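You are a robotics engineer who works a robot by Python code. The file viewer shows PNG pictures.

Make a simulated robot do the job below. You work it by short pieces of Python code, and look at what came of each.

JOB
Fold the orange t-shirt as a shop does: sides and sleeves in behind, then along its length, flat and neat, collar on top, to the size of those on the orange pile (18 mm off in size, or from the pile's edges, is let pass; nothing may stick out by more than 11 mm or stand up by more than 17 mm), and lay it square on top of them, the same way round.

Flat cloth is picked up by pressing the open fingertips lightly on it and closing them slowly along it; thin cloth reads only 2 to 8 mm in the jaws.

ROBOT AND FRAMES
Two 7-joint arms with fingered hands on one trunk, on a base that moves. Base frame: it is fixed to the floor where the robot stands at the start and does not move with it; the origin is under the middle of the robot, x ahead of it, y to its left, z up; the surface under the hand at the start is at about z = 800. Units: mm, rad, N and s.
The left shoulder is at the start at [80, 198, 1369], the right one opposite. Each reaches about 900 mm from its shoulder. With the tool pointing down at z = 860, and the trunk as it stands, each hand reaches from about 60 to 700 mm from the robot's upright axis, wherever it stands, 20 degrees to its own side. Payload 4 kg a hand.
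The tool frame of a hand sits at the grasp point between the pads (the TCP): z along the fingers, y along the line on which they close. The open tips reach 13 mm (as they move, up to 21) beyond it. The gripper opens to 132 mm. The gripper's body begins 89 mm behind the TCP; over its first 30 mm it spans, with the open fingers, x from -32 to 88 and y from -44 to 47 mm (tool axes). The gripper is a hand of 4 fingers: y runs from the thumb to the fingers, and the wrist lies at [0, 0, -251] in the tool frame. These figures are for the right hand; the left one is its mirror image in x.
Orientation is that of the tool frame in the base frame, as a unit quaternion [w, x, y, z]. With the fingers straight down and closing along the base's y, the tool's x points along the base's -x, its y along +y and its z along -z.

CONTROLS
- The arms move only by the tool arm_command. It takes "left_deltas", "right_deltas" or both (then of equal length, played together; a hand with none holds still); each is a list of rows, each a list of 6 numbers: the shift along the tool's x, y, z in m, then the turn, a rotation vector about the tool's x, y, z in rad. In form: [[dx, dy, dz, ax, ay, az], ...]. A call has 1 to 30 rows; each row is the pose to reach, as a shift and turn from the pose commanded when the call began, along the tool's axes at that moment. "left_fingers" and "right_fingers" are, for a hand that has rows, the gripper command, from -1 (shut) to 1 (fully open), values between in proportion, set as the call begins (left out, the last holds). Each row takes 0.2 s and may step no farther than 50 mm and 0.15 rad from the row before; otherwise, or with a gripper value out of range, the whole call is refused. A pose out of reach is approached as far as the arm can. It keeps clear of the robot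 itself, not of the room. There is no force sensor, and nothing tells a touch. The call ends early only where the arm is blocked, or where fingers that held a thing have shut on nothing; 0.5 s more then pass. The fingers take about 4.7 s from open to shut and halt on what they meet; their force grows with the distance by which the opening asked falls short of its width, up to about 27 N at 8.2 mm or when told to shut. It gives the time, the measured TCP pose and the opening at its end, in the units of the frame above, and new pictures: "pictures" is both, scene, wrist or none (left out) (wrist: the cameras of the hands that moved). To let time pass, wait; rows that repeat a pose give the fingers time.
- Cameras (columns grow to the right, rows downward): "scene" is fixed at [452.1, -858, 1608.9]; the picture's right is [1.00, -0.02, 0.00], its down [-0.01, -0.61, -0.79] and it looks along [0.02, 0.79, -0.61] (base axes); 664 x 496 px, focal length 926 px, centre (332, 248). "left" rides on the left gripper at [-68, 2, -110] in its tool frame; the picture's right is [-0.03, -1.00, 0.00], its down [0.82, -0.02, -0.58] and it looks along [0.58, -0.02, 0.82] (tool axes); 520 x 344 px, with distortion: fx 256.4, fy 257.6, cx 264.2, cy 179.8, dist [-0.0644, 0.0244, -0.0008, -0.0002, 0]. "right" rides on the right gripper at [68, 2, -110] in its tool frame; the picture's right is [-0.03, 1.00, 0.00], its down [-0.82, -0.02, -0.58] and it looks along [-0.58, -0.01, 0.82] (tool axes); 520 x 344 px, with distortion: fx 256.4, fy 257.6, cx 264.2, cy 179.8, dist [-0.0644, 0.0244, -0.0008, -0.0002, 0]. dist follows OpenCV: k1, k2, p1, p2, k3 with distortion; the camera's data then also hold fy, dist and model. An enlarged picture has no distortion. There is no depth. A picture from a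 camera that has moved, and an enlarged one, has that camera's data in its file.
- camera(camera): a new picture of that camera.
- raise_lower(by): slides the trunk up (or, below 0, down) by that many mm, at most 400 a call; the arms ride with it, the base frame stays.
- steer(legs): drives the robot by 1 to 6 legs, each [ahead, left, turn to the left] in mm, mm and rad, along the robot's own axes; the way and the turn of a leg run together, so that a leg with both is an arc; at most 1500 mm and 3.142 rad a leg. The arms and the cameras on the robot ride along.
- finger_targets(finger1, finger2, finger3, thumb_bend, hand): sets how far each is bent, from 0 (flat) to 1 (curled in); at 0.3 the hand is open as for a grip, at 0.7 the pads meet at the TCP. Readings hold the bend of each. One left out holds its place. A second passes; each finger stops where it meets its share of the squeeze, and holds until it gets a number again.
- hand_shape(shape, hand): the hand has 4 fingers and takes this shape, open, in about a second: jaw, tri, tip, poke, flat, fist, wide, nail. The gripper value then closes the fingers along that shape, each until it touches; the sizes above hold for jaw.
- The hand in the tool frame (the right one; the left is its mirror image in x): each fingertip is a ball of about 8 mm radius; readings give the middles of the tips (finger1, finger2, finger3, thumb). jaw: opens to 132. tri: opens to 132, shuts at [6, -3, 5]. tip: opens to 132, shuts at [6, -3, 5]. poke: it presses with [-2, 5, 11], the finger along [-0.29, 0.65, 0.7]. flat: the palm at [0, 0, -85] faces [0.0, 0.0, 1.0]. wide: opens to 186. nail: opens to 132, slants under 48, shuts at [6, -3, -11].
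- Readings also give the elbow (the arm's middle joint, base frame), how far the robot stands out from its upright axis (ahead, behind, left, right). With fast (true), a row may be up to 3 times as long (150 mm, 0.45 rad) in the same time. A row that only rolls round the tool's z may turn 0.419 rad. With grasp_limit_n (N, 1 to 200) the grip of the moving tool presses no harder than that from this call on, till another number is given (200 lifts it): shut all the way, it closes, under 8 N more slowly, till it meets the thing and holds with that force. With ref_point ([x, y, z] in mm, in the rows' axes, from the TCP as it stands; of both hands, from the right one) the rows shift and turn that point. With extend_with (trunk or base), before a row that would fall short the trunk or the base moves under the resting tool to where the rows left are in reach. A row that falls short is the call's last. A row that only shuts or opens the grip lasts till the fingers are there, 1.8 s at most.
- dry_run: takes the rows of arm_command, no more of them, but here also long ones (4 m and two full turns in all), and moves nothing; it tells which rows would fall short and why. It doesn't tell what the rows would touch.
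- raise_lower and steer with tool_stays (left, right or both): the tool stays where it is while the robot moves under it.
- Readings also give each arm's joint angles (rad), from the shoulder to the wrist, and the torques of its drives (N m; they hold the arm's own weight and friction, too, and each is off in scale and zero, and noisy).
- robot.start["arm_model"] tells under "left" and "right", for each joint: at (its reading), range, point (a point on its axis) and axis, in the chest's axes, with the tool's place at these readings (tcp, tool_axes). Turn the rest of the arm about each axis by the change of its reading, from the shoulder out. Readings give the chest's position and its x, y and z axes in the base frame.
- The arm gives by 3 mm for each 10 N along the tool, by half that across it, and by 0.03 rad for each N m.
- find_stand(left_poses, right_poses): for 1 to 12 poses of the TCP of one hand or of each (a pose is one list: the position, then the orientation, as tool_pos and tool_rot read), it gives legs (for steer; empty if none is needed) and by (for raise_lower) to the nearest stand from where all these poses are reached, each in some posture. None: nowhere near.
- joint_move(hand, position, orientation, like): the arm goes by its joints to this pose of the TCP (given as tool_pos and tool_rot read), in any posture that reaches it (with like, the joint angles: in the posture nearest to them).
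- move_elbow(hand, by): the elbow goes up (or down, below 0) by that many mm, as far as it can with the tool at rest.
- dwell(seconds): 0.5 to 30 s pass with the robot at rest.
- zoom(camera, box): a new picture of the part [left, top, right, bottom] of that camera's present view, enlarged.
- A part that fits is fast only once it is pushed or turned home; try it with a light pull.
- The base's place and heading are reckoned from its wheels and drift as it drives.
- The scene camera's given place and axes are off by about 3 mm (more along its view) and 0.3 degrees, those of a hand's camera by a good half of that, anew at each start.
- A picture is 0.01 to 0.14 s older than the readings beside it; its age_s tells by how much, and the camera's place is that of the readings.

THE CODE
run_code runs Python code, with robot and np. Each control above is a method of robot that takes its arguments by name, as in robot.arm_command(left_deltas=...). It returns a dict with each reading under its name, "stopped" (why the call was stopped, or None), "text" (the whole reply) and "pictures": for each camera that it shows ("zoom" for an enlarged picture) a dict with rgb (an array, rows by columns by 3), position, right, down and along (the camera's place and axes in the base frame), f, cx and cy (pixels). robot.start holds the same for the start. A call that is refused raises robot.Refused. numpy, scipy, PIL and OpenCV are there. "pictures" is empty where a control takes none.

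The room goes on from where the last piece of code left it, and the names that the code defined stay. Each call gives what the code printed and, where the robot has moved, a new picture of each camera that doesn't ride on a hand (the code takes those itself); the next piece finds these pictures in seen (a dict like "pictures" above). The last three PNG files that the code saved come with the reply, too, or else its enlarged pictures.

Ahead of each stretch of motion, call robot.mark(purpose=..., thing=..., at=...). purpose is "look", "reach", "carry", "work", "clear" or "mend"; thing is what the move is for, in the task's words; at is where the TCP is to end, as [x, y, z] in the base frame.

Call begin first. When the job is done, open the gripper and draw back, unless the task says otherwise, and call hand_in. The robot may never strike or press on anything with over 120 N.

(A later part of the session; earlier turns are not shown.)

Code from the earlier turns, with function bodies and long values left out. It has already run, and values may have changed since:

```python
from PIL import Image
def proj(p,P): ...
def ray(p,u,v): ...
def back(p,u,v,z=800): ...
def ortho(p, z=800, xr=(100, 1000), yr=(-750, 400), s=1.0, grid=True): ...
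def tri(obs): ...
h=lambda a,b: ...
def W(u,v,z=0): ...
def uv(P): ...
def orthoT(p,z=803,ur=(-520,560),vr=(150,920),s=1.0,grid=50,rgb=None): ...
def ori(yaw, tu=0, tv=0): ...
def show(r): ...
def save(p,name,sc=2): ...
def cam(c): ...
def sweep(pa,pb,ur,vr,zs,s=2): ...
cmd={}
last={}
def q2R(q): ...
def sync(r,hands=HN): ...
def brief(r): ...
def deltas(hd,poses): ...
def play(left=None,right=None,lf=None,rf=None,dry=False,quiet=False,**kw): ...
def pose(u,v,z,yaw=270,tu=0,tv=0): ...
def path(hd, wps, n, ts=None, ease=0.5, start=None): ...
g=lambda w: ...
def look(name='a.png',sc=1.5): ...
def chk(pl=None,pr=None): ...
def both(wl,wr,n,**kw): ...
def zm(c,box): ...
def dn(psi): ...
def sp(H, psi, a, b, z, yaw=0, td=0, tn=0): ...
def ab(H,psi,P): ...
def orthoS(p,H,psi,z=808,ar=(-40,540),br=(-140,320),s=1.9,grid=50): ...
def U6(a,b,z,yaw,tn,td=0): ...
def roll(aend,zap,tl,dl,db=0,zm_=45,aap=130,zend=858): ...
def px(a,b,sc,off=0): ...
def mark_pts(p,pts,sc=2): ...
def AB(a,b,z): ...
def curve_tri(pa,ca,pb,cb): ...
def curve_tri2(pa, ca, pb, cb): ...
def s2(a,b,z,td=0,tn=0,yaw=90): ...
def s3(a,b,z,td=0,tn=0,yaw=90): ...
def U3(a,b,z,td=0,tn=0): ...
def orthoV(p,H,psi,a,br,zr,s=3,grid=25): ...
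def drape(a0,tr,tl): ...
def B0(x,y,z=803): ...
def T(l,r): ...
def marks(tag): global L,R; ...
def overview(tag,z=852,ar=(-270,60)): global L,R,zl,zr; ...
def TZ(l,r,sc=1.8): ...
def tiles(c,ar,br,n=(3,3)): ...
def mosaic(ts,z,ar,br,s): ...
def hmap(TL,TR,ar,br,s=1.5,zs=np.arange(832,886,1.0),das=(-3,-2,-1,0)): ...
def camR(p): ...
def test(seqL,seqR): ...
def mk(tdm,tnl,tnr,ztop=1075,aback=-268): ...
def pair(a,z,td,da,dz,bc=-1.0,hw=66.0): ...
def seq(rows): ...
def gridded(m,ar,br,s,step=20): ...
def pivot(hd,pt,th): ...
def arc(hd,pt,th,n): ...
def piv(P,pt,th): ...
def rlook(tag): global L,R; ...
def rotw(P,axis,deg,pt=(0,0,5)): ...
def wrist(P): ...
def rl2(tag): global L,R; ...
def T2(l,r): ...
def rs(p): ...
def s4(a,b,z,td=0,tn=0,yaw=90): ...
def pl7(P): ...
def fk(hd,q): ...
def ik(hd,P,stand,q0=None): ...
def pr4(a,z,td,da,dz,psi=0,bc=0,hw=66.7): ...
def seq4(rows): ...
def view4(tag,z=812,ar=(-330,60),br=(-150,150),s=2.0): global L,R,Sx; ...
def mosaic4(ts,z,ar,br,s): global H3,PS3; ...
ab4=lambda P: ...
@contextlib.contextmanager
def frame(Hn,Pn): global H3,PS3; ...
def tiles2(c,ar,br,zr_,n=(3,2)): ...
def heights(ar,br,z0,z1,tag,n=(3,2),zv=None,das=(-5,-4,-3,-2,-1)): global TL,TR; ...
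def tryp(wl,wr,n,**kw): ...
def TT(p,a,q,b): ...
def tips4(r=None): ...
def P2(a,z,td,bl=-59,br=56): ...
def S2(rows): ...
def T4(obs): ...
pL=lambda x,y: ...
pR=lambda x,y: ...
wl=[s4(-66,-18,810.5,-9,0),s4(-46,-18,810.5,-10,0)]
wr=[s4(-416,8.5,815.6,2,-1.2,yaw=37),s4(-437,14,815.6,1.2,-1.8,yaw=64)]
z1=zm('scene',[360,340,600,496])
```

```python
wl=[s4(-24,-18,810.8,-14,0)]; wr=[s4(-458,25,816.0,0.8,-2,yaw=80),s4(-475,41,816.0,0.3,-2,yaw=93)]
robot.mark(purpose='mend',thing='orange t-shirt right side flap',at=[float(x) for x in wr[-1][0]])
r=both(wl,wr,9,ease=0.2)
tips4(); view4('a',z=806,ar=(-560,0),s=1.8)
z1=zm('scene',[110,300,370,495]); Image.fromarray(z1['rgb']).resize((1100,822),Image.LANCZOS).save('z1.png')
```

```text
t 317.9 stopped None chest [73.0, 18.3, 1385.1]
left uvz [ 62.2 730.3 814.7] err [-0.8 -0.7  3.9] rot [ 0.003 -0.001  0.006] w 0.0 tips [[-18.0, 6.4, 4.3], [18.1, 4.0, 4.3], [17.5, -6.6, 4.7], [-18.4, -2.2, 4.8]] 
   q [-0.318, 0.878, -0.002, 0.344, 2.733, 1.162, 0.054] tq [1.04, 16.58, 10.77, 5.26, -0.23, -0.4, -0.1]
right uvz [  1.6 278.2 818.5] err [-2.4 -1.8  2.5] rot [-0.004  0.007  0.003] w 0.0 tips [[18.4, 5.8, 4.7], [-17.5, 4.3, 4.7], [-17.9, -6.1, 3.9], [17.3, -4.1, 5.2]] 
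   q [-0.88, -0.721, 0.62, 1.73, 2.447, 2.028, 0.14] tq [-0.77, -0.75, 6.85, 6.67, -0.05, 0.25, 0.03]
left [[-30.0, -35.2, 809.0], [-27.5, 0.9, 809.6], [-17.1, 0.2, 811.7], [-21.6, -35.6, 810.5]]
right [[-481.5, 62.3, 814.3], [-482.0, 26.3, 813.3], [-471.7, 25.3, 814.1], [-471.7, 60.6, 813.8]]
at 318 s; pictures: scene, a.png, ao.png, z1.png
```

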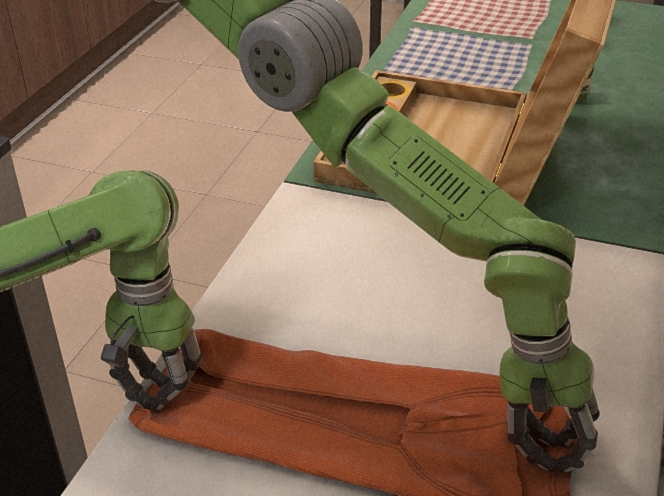

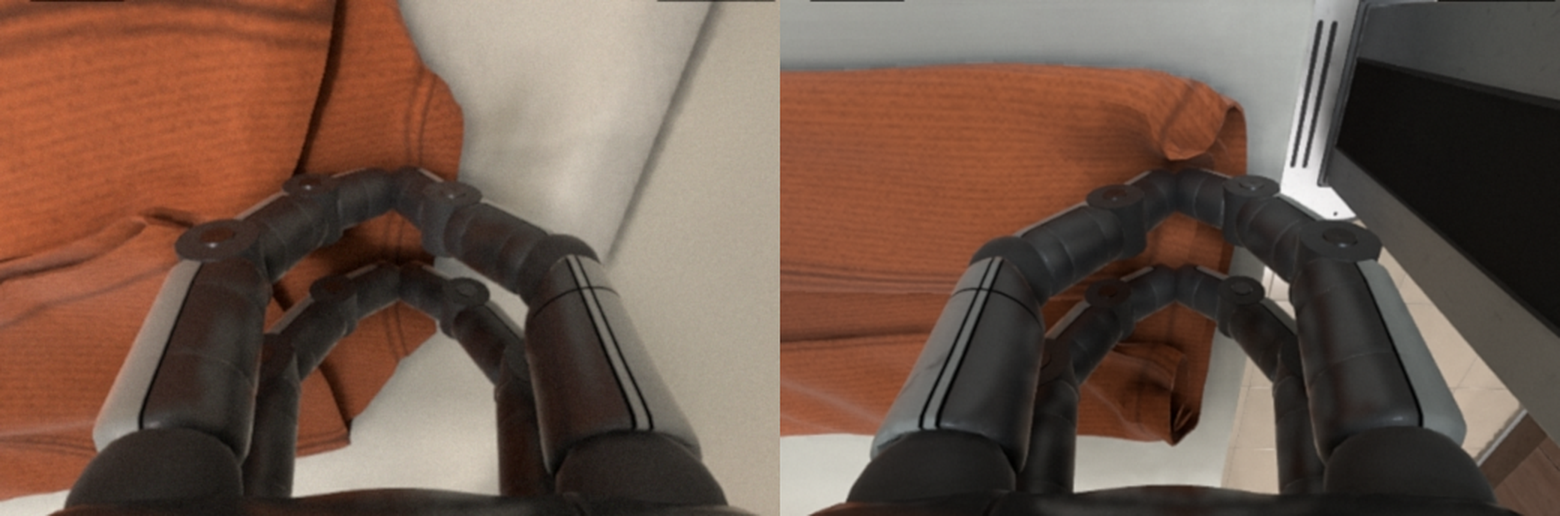

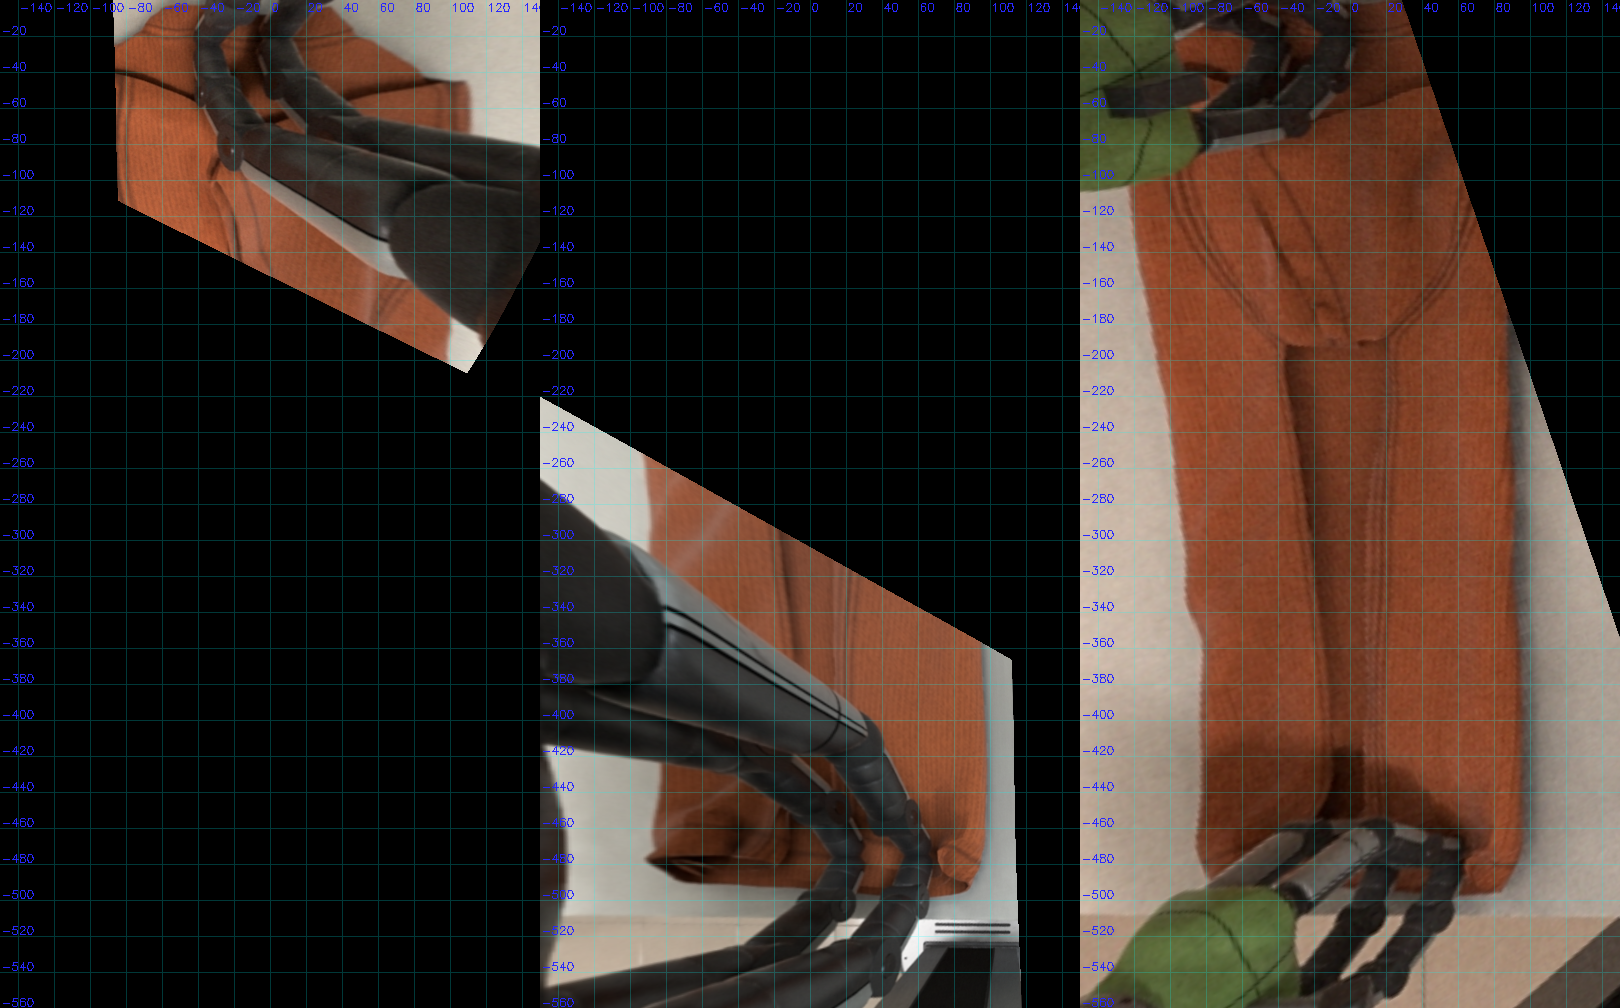

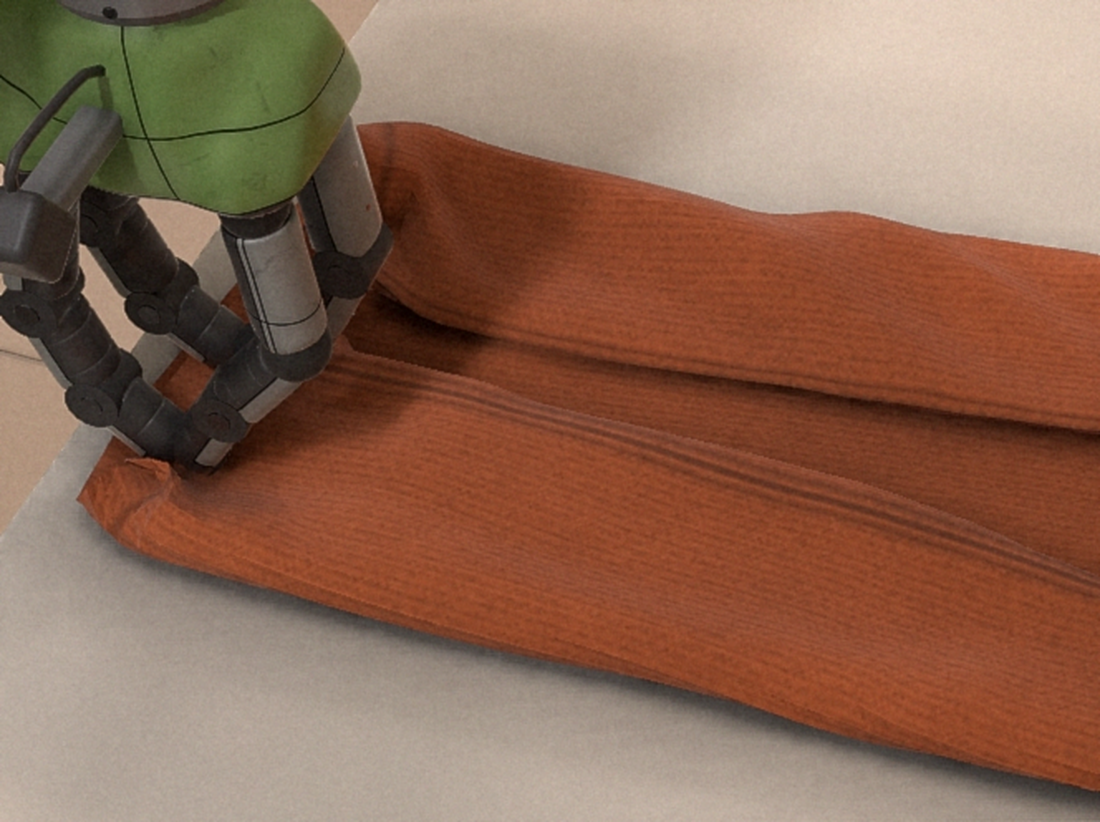

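```python
wl=[cmd['left'],s4(-34,-22,850,-12,0),s4(-120,-50,960,-4,-4,yaw=60)]
wr=[s4(-474,41,840,0,0,yaw=93),s4(-440,50,900,0,2,yaw=92),s4(-200,75,985,0,4)]
ts=np.array([2.5,5,14])
print(tryp(wl,wr,14,ts=ts,ease=0.3))
robot.mark(purpose='mend',thing='orange t-shirt right sleeve',at=[float(x) for x in wl[-1][0]])
pl=path('left',wl,14,ts=ts,ease=0.3); pr=path('right',wr,14,ts=ts,ease=0.3)
ok,t=chk(pl,pr)
if ok:
    r=play(pl[:4],pr[:4],quiet=True)
    r=play(pl[4:],pr[4:],lf=g(36))
    view4('a',z=808,ar=(-520,20),s=1.8)
```

```text
(True, '')
t 322.0 stopped None chest [75.2, 18.2, 1388.2]
left uvz [ 95.6 633.6 961.5] err [ 0.6 -1.4  1.5] rot [-0.006 -0.002  0.003] w 35.8 tips [[-17.9, 26.0, 6.7], [17.6, 25.9, 4.7], [18.2, -25.7, 4.4], [-18.5, -25.3, 5.3]] 
   q [-0.257, 0.122, 0.897, 0.826, 2.426, 2.183, -1.012] tq [0.42, 14.44, 13.1, 6.54, 0.01, 0.01, 0.0]
right uvz [-32.6 553.6 986. ] err [-2.6 -1.4  1. ] rot [0.005 0.007 0.004] w 0.8 tips [[18.0, 5.3, 4.8], [-18.5, 7.4, 4.8], [-18.0, -7.8, 4.5], [18.2, -7.3, 4.3]] 
   q [-0.253, -0.157, 1.091, 1.04, 2.192, 2.559, -0.757] tq [-0.58, 10.9, 12.96, 7.27, 0.09, -0.13, 0.04]
at 322 s; pictures: scene, a.png, ao.png
```

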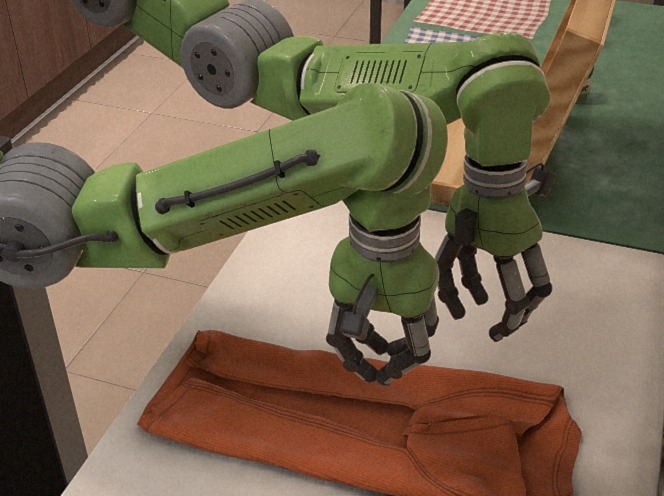

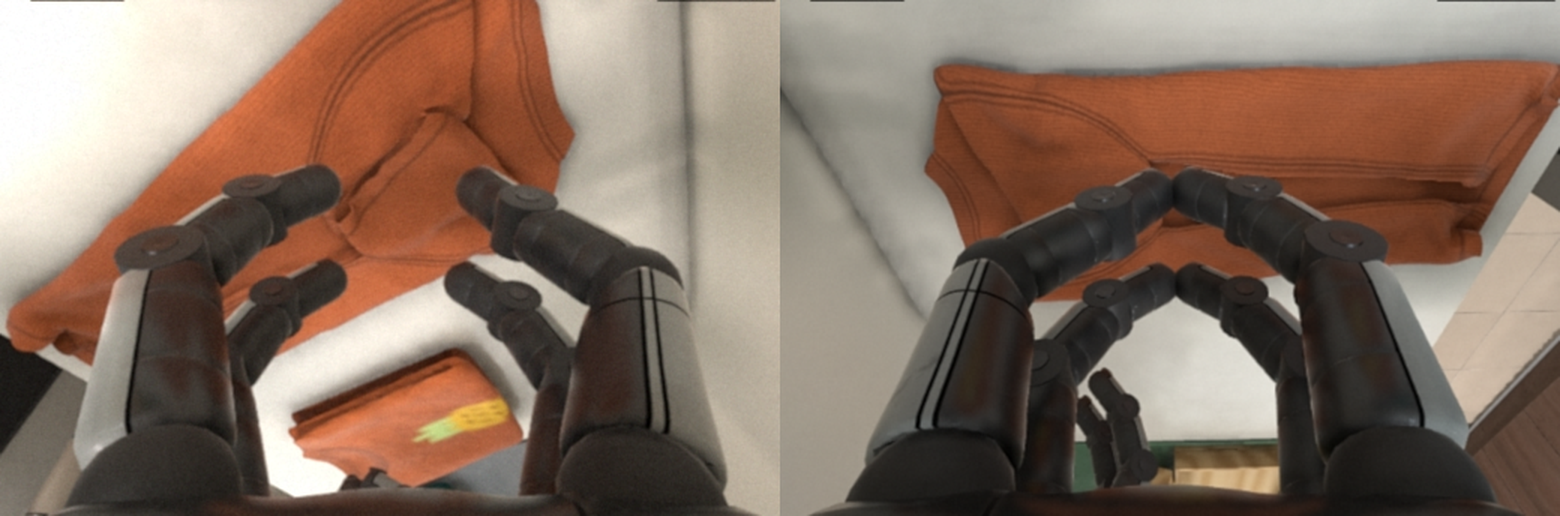

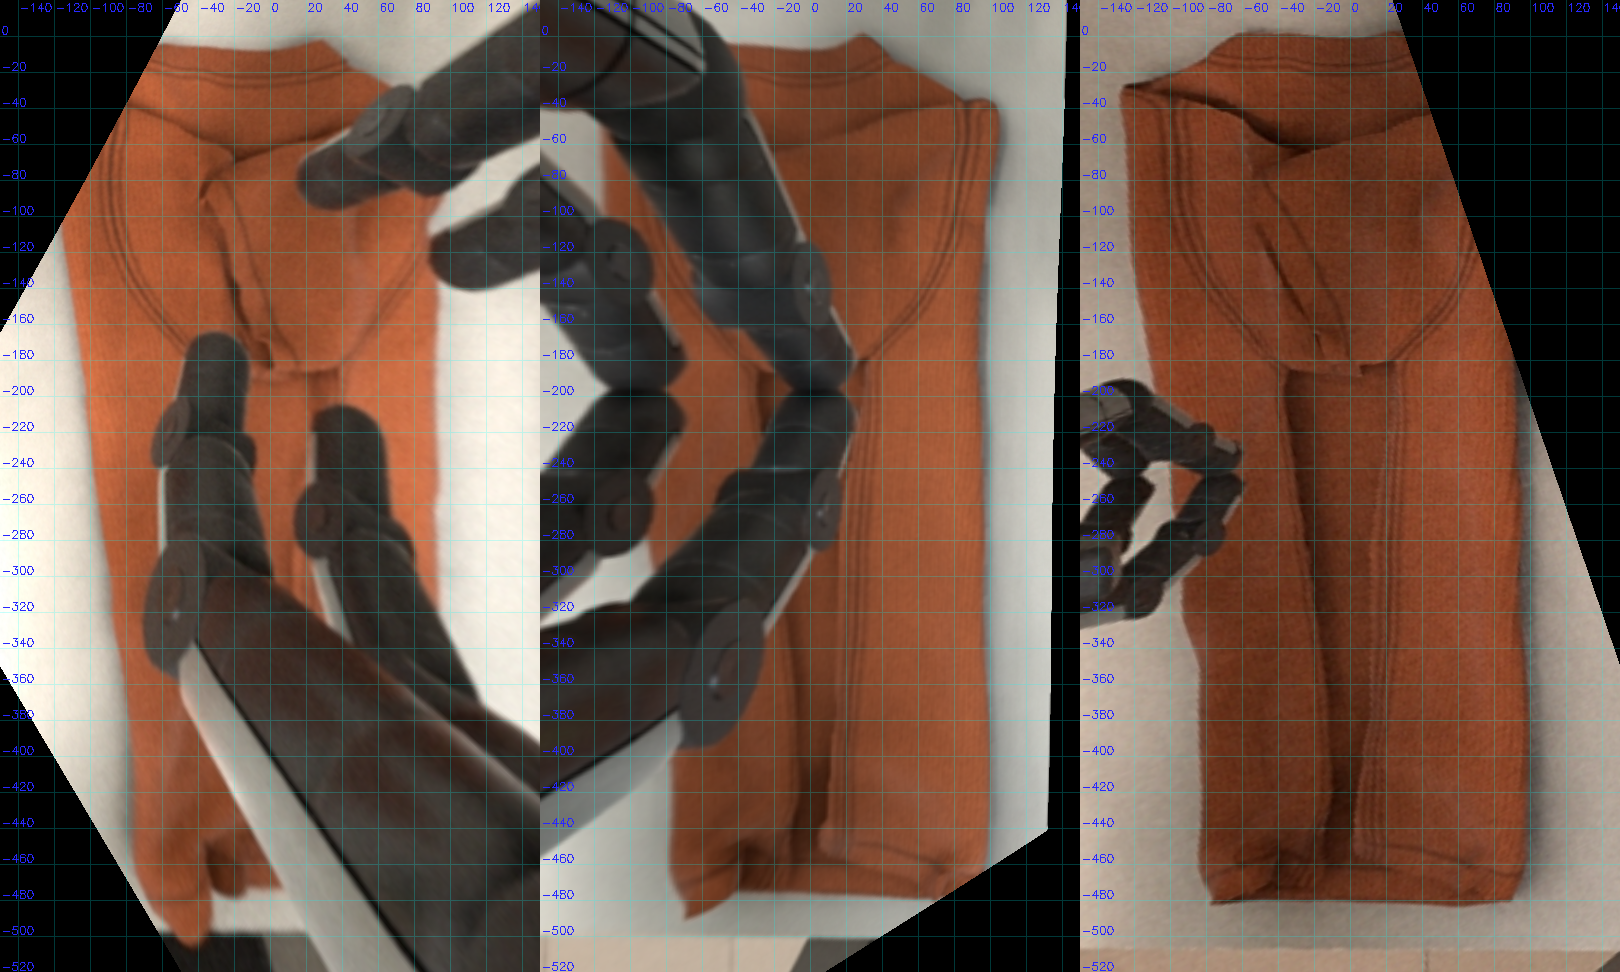

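```python
zL1=zm('left',[205,55,345,165]); zS1=zm('scene',[395,385,535,490])
Image.fromarray(zL1['rgb']).resize((1300,868),Image.LANCZOS).save('z1.png')
Image.fromarray(zS1['rgb']).resize((1328,992),Image.LANCZOS).save('z2.png')
ar,br=(-200,-10),(-80,80)
ims=[gridded(mosaic4([p],814,ar,br,4.5),ar,br,4.5) for p in (zL1,zS1)]
Image.fromarray(np.hstack(ims)).save('o.png')
```

```text
at 322 s; pictures: z1.png, z2.png, o.png
```

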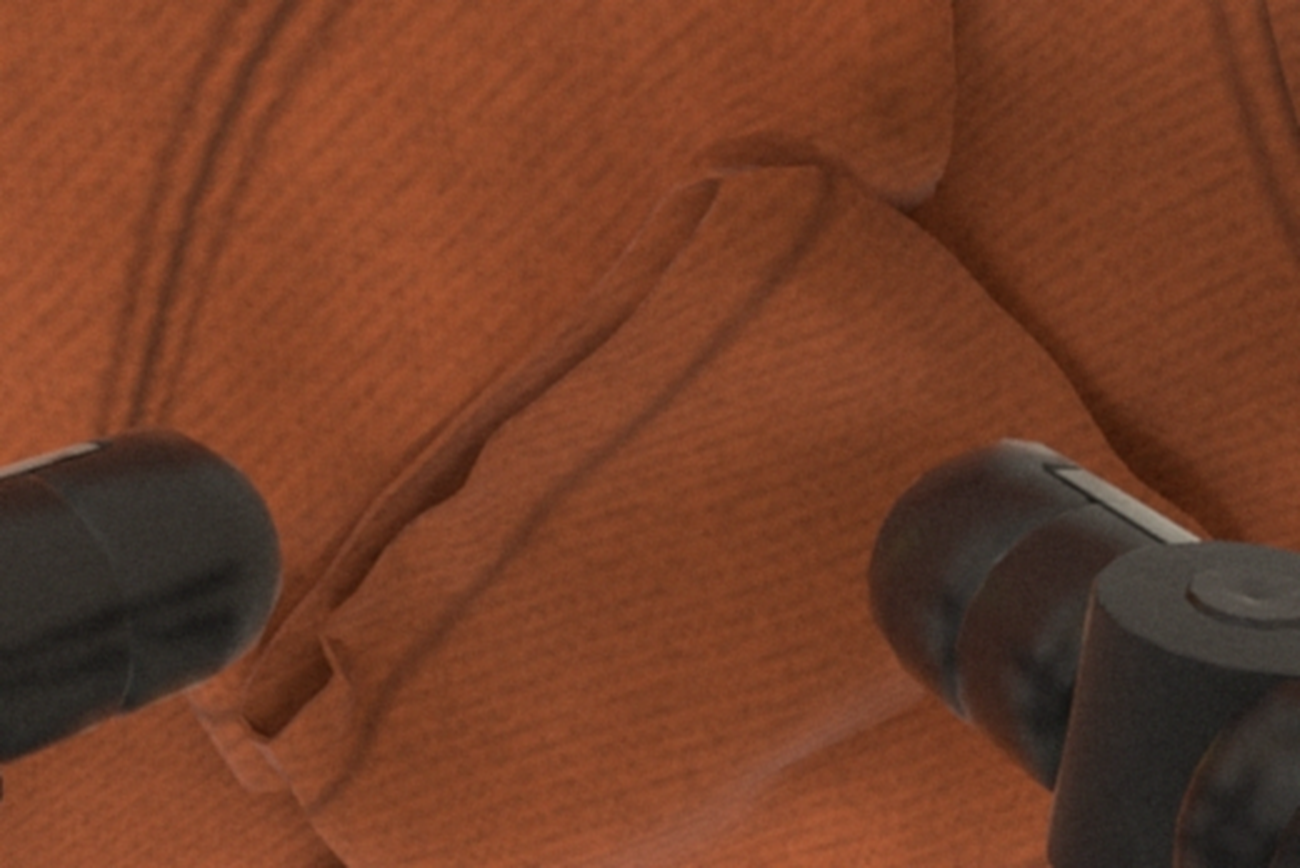

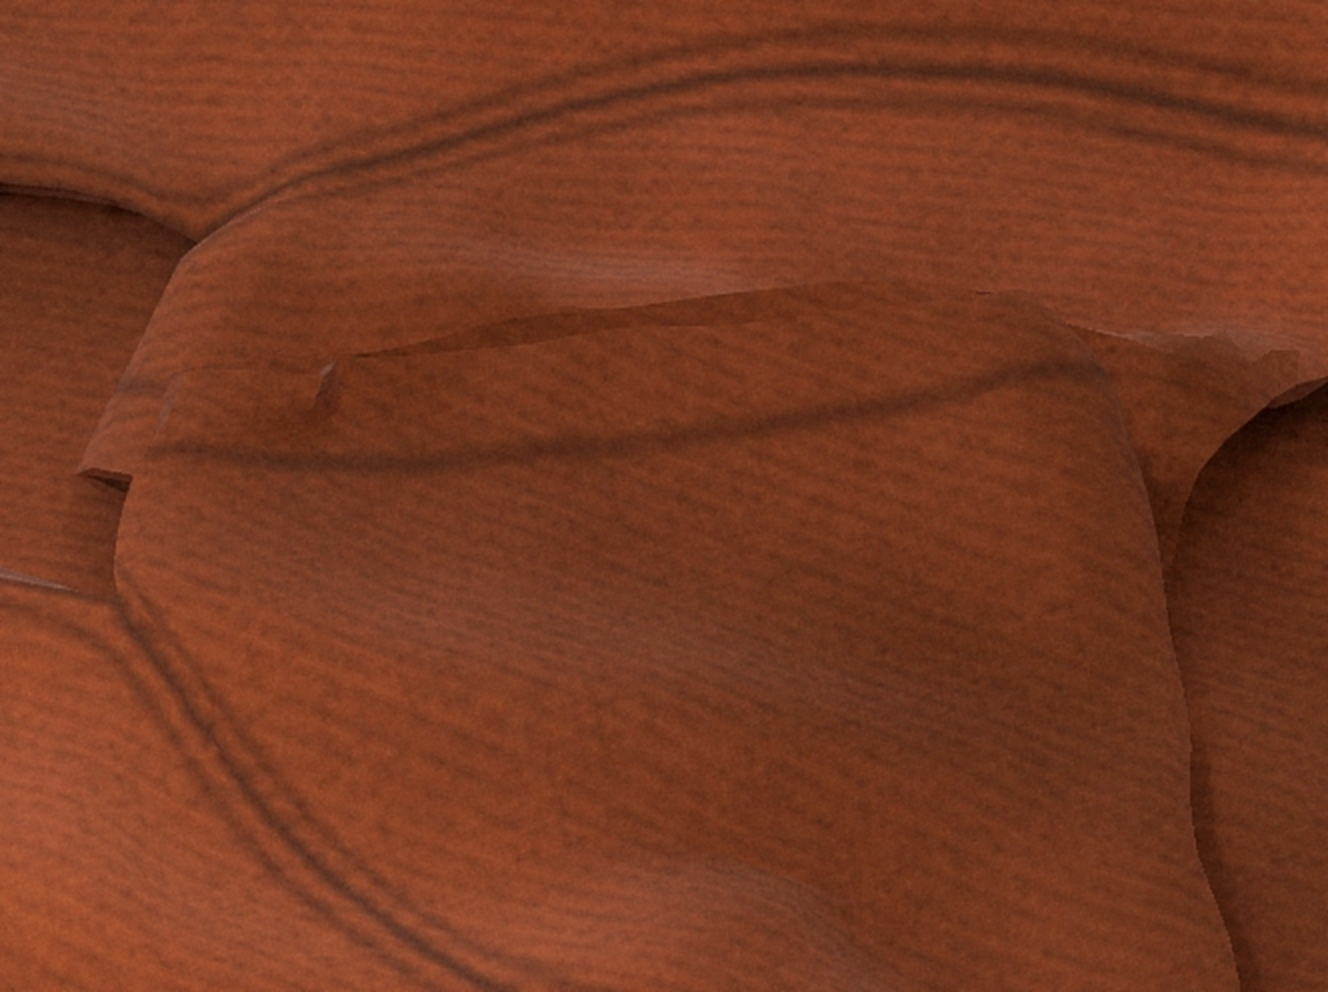

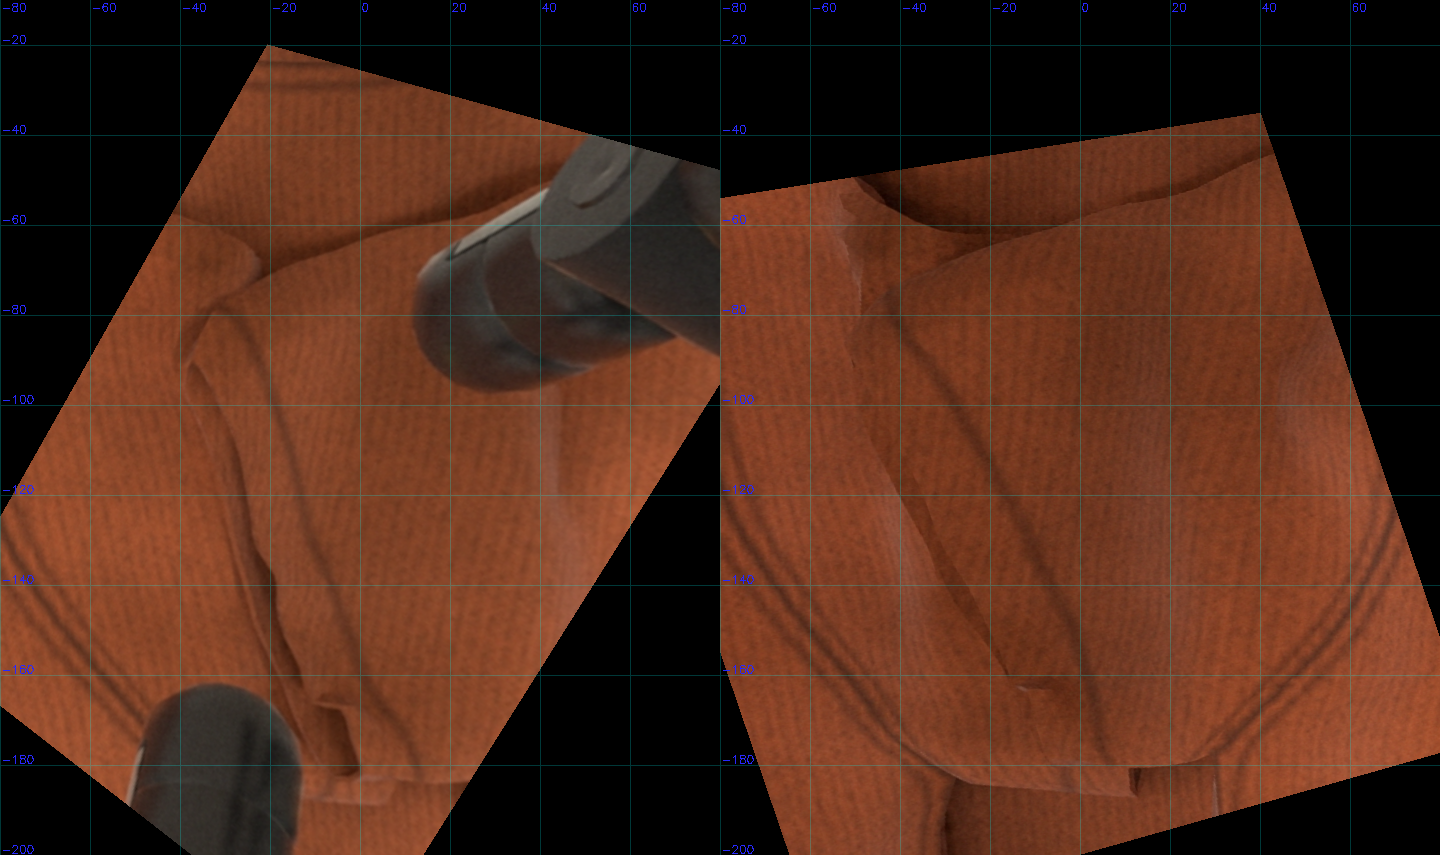

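```python
wl=[s4(-123,-28,870,0,0,yaw=24),s4(-123.6,-24.2,836,0,0,yaw=20)]
wr=[s4(-262,8,890,0,6),s4(-276,-14,836,0,5)]
robot.mark(purpose='mend',thing='orange t-shirt right sleeve',at=[float(x) for x in wl[-1][0]])
r=both(wl,wr,10)
tips4(); L,R=look('a.png')
```

```text
t 325.1 stopped None chest [75.5, 18.2, 1388.2]
left uvz [ 69.  630.6 836.6] err [-0.2 -0.8  0.6] rot [ 0.002 -0.005 -0.002] w 35.8 tips [[-17.9, 26.0, 6.7], [17.6, 25.9, 4.7], [18.2, -25.7, 4.4], [-18.5, -25.3, 5.3]] 
   q [-0.33, 0.374, 0.517, 0.588, 2.592, 1.778, -1.44] tq [0.25, 15.47, 13.11, 6.6, -0.01, 0.02, -0.09]
right uvz [ 57.6 477.  837.5] err [-1.4 -2.   1.5] rot [0.004 0.008 0.002] w 0.4 tips [[18.0, 5.3, 4.8], [-18.8, 5.4, 4.4], [-17.8, -7.3, 4.4], [18.2, -6.8, 4.2]] 
   q [-0.52, -0.169, 0.625, 1.236, 2.55, 2.021, -0.154] tq [0.09, 9.02, 11.33, 7.59, 0.08, -0.13, -0.03]
left [[-116.4, -54.6, 829.7], [-149.8, -42.4, 831.9], [-132.8, 6.3, 832.4], [-98.4, -6.5, 831.3]]
right [[-283.3, 4.9, 831.0], [-283.5, -31.7, 834.9], [-270.8, -30.8, 834.8], [-271.2, 5.1, 831.6]]
at 325 s; pictures: scene, a.png
```

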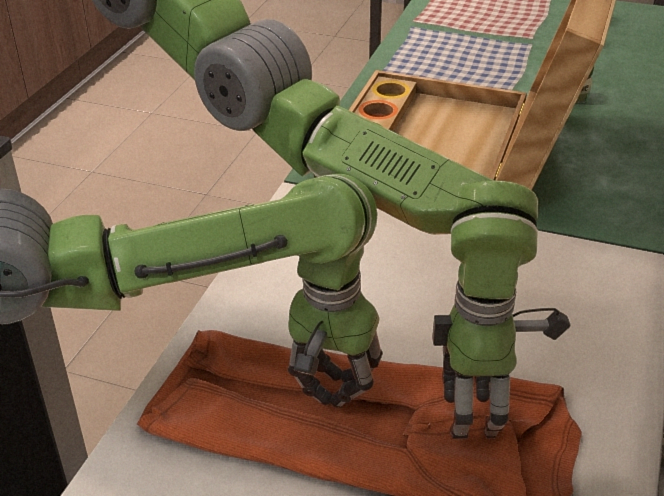

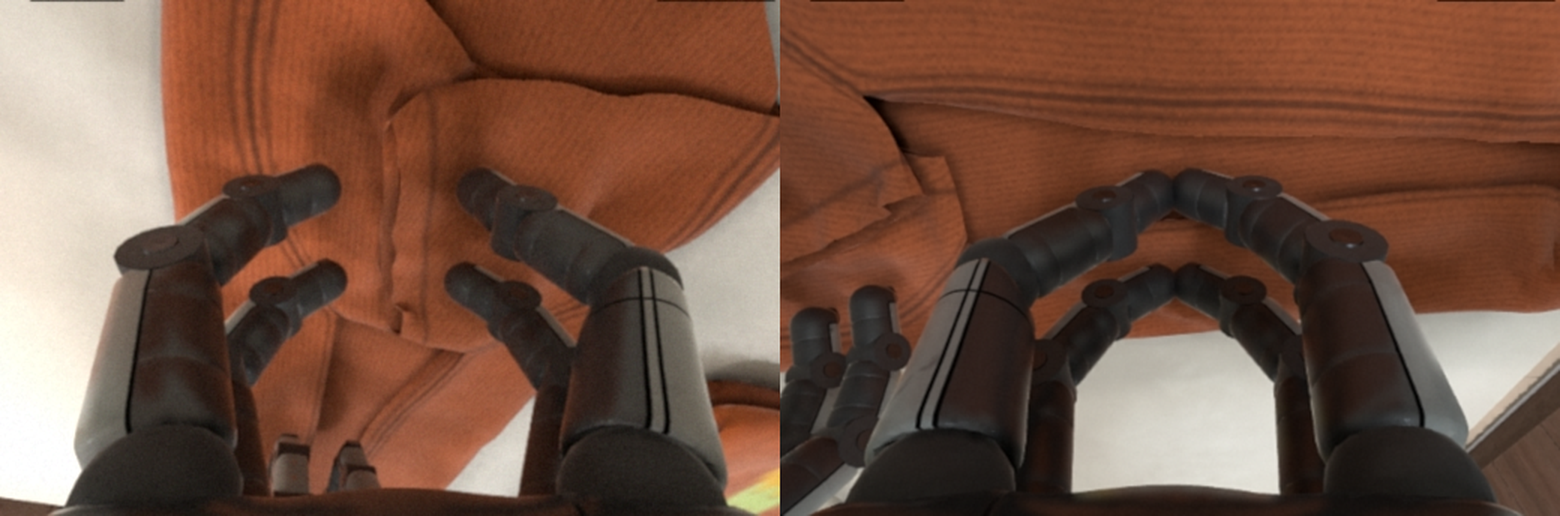

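```python
wl=[s4(-123.6,-24.2,819.4,0.7,2,yaw=20)]; wr=[s4(-276,-14,812.8,0,4)]
robot.mark(purpose='mend',thing='orange t-shirt right sleeve',at=[float(x) for x in wl[-1][0]])
r=both(wl,wr,4)
tips4(); L,R=look('a.png')
zl=zm('left',[170,50,360,260]); zs=zm('scene',[395,385,535,490])
Image.fromarray(zl['rgb']).resize((1200,800),Image.LANCZOS).save('z1.png'); Image.fromarray(zs['rgb']).resize((1100,822),Image.LANCZOS).save('z2.png')
```

```text
STOPPED clock: 326.5
left_tool_pos: [616.0, -150.9, 836.6]
left_tool_rot: [-0.002, 0.001, 1.0, -0.002]
left_grip_width: 35.8
left_shape: jaw
left_bend: [0.59, 0.59, 0.59, 0.59]
left_fingertips: [[-17.9, 26.0, 6.7], [17.6, 25.9, 4.7], [18.2, -25.7, 4.4], [-18.5, -25.3, 5.3]]
left_joint angles: [-0.33, 0.377, 0.515, 0.574, 2.599, 1.763, -1.431]
left_joint torques: [0.53, 15.63, 12.95, 6.57, -0.02, 0.02, -0.03]
left_elbow: [383.0, 40.0, 1157.0]
right_tool_pos: [467.5, -109.6, 837.4]
right_tool_rot: [0.038, -0.574, 0.817, 0.029]
right_grip_width: 0.8
right_shape: jaw
right_bend: [0.71, 0.71, 0.71, 0.7]
ri
t 326.5 stopped stopped in row 2 (left hand): the arm was blocked (arm near the other arm); the commanded pose is now the measured one chest [75.2, 18.3, 1390.8]
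left uvz [ 68.9 630.5 836.6] err [-0.3 -0.9 17.2] rot [-0.01  -0.04  -0.002] w 35.8 tips [[-17.9, 26.0, 6.7], [17.6, 25.9, 4.7], [18.2, -25.7, 4.4], [-18.5, -25.3, 5.3]] 
   q [-0.33, 0.377, 0.515, 0.574, 2.599, 1.763, -1.431] tq [0.53, 15.63, 12.95, 6.57, -0.02, 0.02, -0.03]
right uvz [ 56.9 476.8 837.4] err [-2.1 -2.2 24.6] rot [0.004 0.026 0.003] w 0.8 tips [[18.0, 5.3, 4.8], [-18.1, 6.3, 3.9], [-17.8, -7.3, 4.4], [17.8, -7.0, 3.9]] 
   q [-0.518, -0.168, 0.618, 1.234, 2.557, 2.009, -0.15] tq [-0.39, 9.55, 11.03, 7.15, 0.01, -0.07, -0.02]
left [[-116.6, -54.4, 829.7], [-149.9, -42.2, 831.9], [-132.9, 6.5, 832.4], [-98.5, -6.4, 831.3]]
right [[-283.5, 5.6, 830.9], [-284.6, -30.3, 835.3], [-271.0, -30.1, 834.7], [-271.2, 5.4, 831.8]]
at 326 s; pictures: scene, a.png, z1.png, z2.png
```

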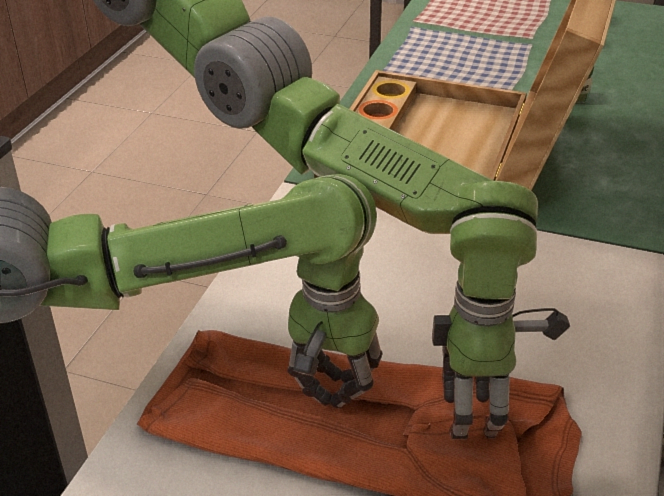

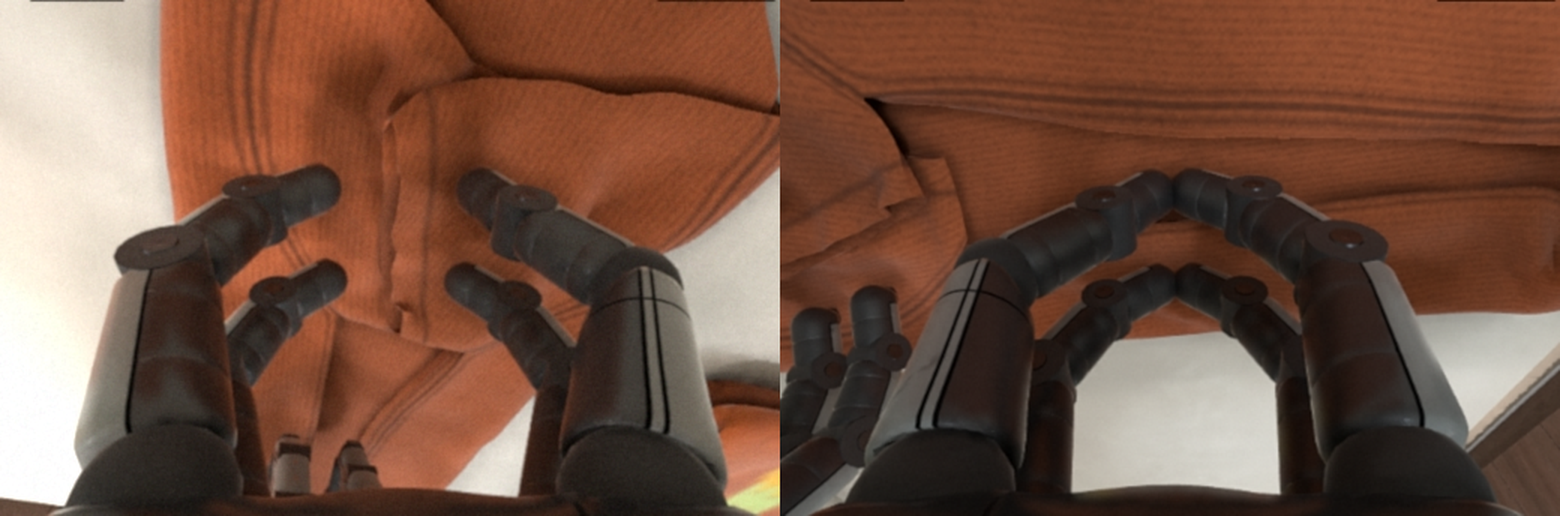

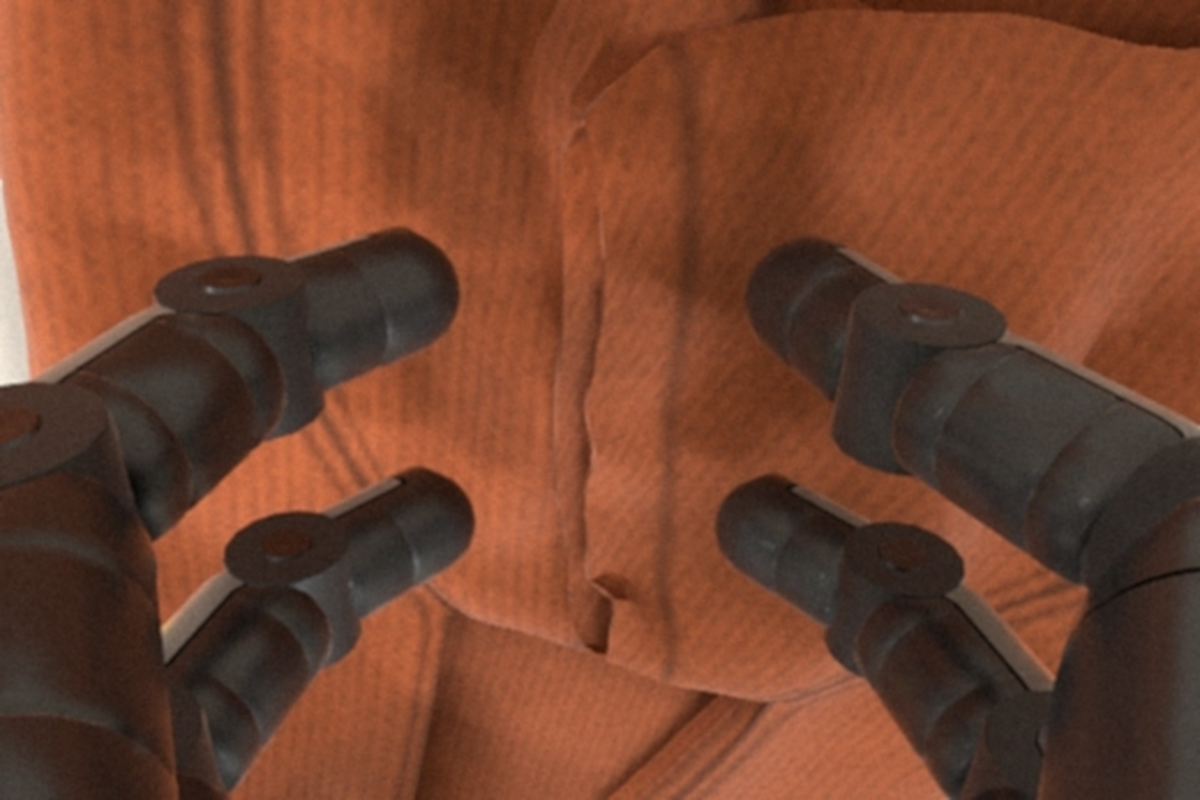

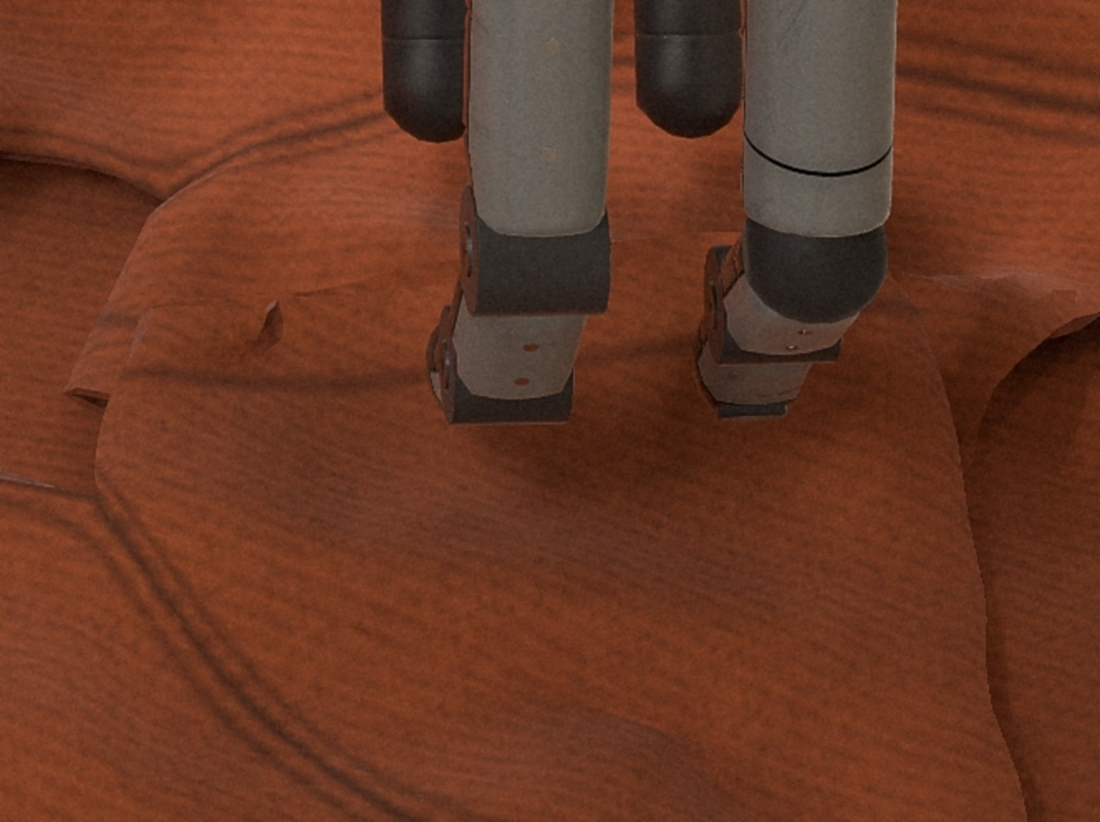

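```python
sync(last)
wl=[cmd['left'],s4(-123.6,-24.2,830,0.3,1,yaw=20),s4(-123.6,-24.2,819.4,0.7,2,yaw=20)]
wr=[s4(-284,-4,842,-1,15,yaw=62),s4(-292,-2,832,0,18,yaw=25),s4(-294,-2,814.2,0,18,yaw=8)]
robot.mark(purpose='mend',thing='orange t-shirt right sleeve',at=[float(x) for x in wl[-1][0]])
r=both(wl,wr,13,ts=np.array([5,10,13]),ease=0.1)
tips4(); L,R=look('a.png')
zl=zm('left',[170,50,360,260]); zs=zm('scene',[395,385,535,490])
Image.fromarray(zl['rgb']).resize((1200,800),Image.LANCZOS).save('z1.png')
```

```text
t 329.6 stopped None chest [73.8, 18.0, 1391.0]
left uvz [ 68.9 631.7 820.4] err [-0.3  0.3  1. ] rot [-0.002 -0.002 -0.002] w 35.6 tips [[-17.9, 26.0, 6.7], [17.6, 25.9, 4.7], [18.2, -25.7, 4.4], [-18.5, -25.3, 5.3]] 
   q [-0.342, 0.463, 0.419, 0.511, 2.599, 1.693, -1.384] tq [0.88, 15.01, 11.36, 5.62, -0.03, -0.15, -0.02]
right uvz [ 46.7 461.7 816. ] err [-0.3  0.7  1.8] rot [-0.    -0.001 -0.004] w 0.0 tips [[17.7, 7.9, 5.9], [-19.0, 4.4, 4.0], [-18.2, -3.6, 4.6], [18.0, -3.2, 3.8]] 
   q [-0.379, -0.229, 0.466, 1.396, 2.855, 1.833, 1.23] tq [-1.11, 6.32, 7.96, 5.62, 0.27, -0.08, 0.06]
left [[-115.3, -54.7, 814.6], [-148.7, -42.4, 816.5], [-131.7, 6.3, 815.1], [-97.3, -6.6, 814.3]]
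right [[-311.9, -8.7, 812.0], [-275.1, -9.5, 814.4], [-274.8, -2.1, 811.3], [-310.7, 2.5, 810.6]]
at 331 s; pictures: scene, a.png, z1.png
```

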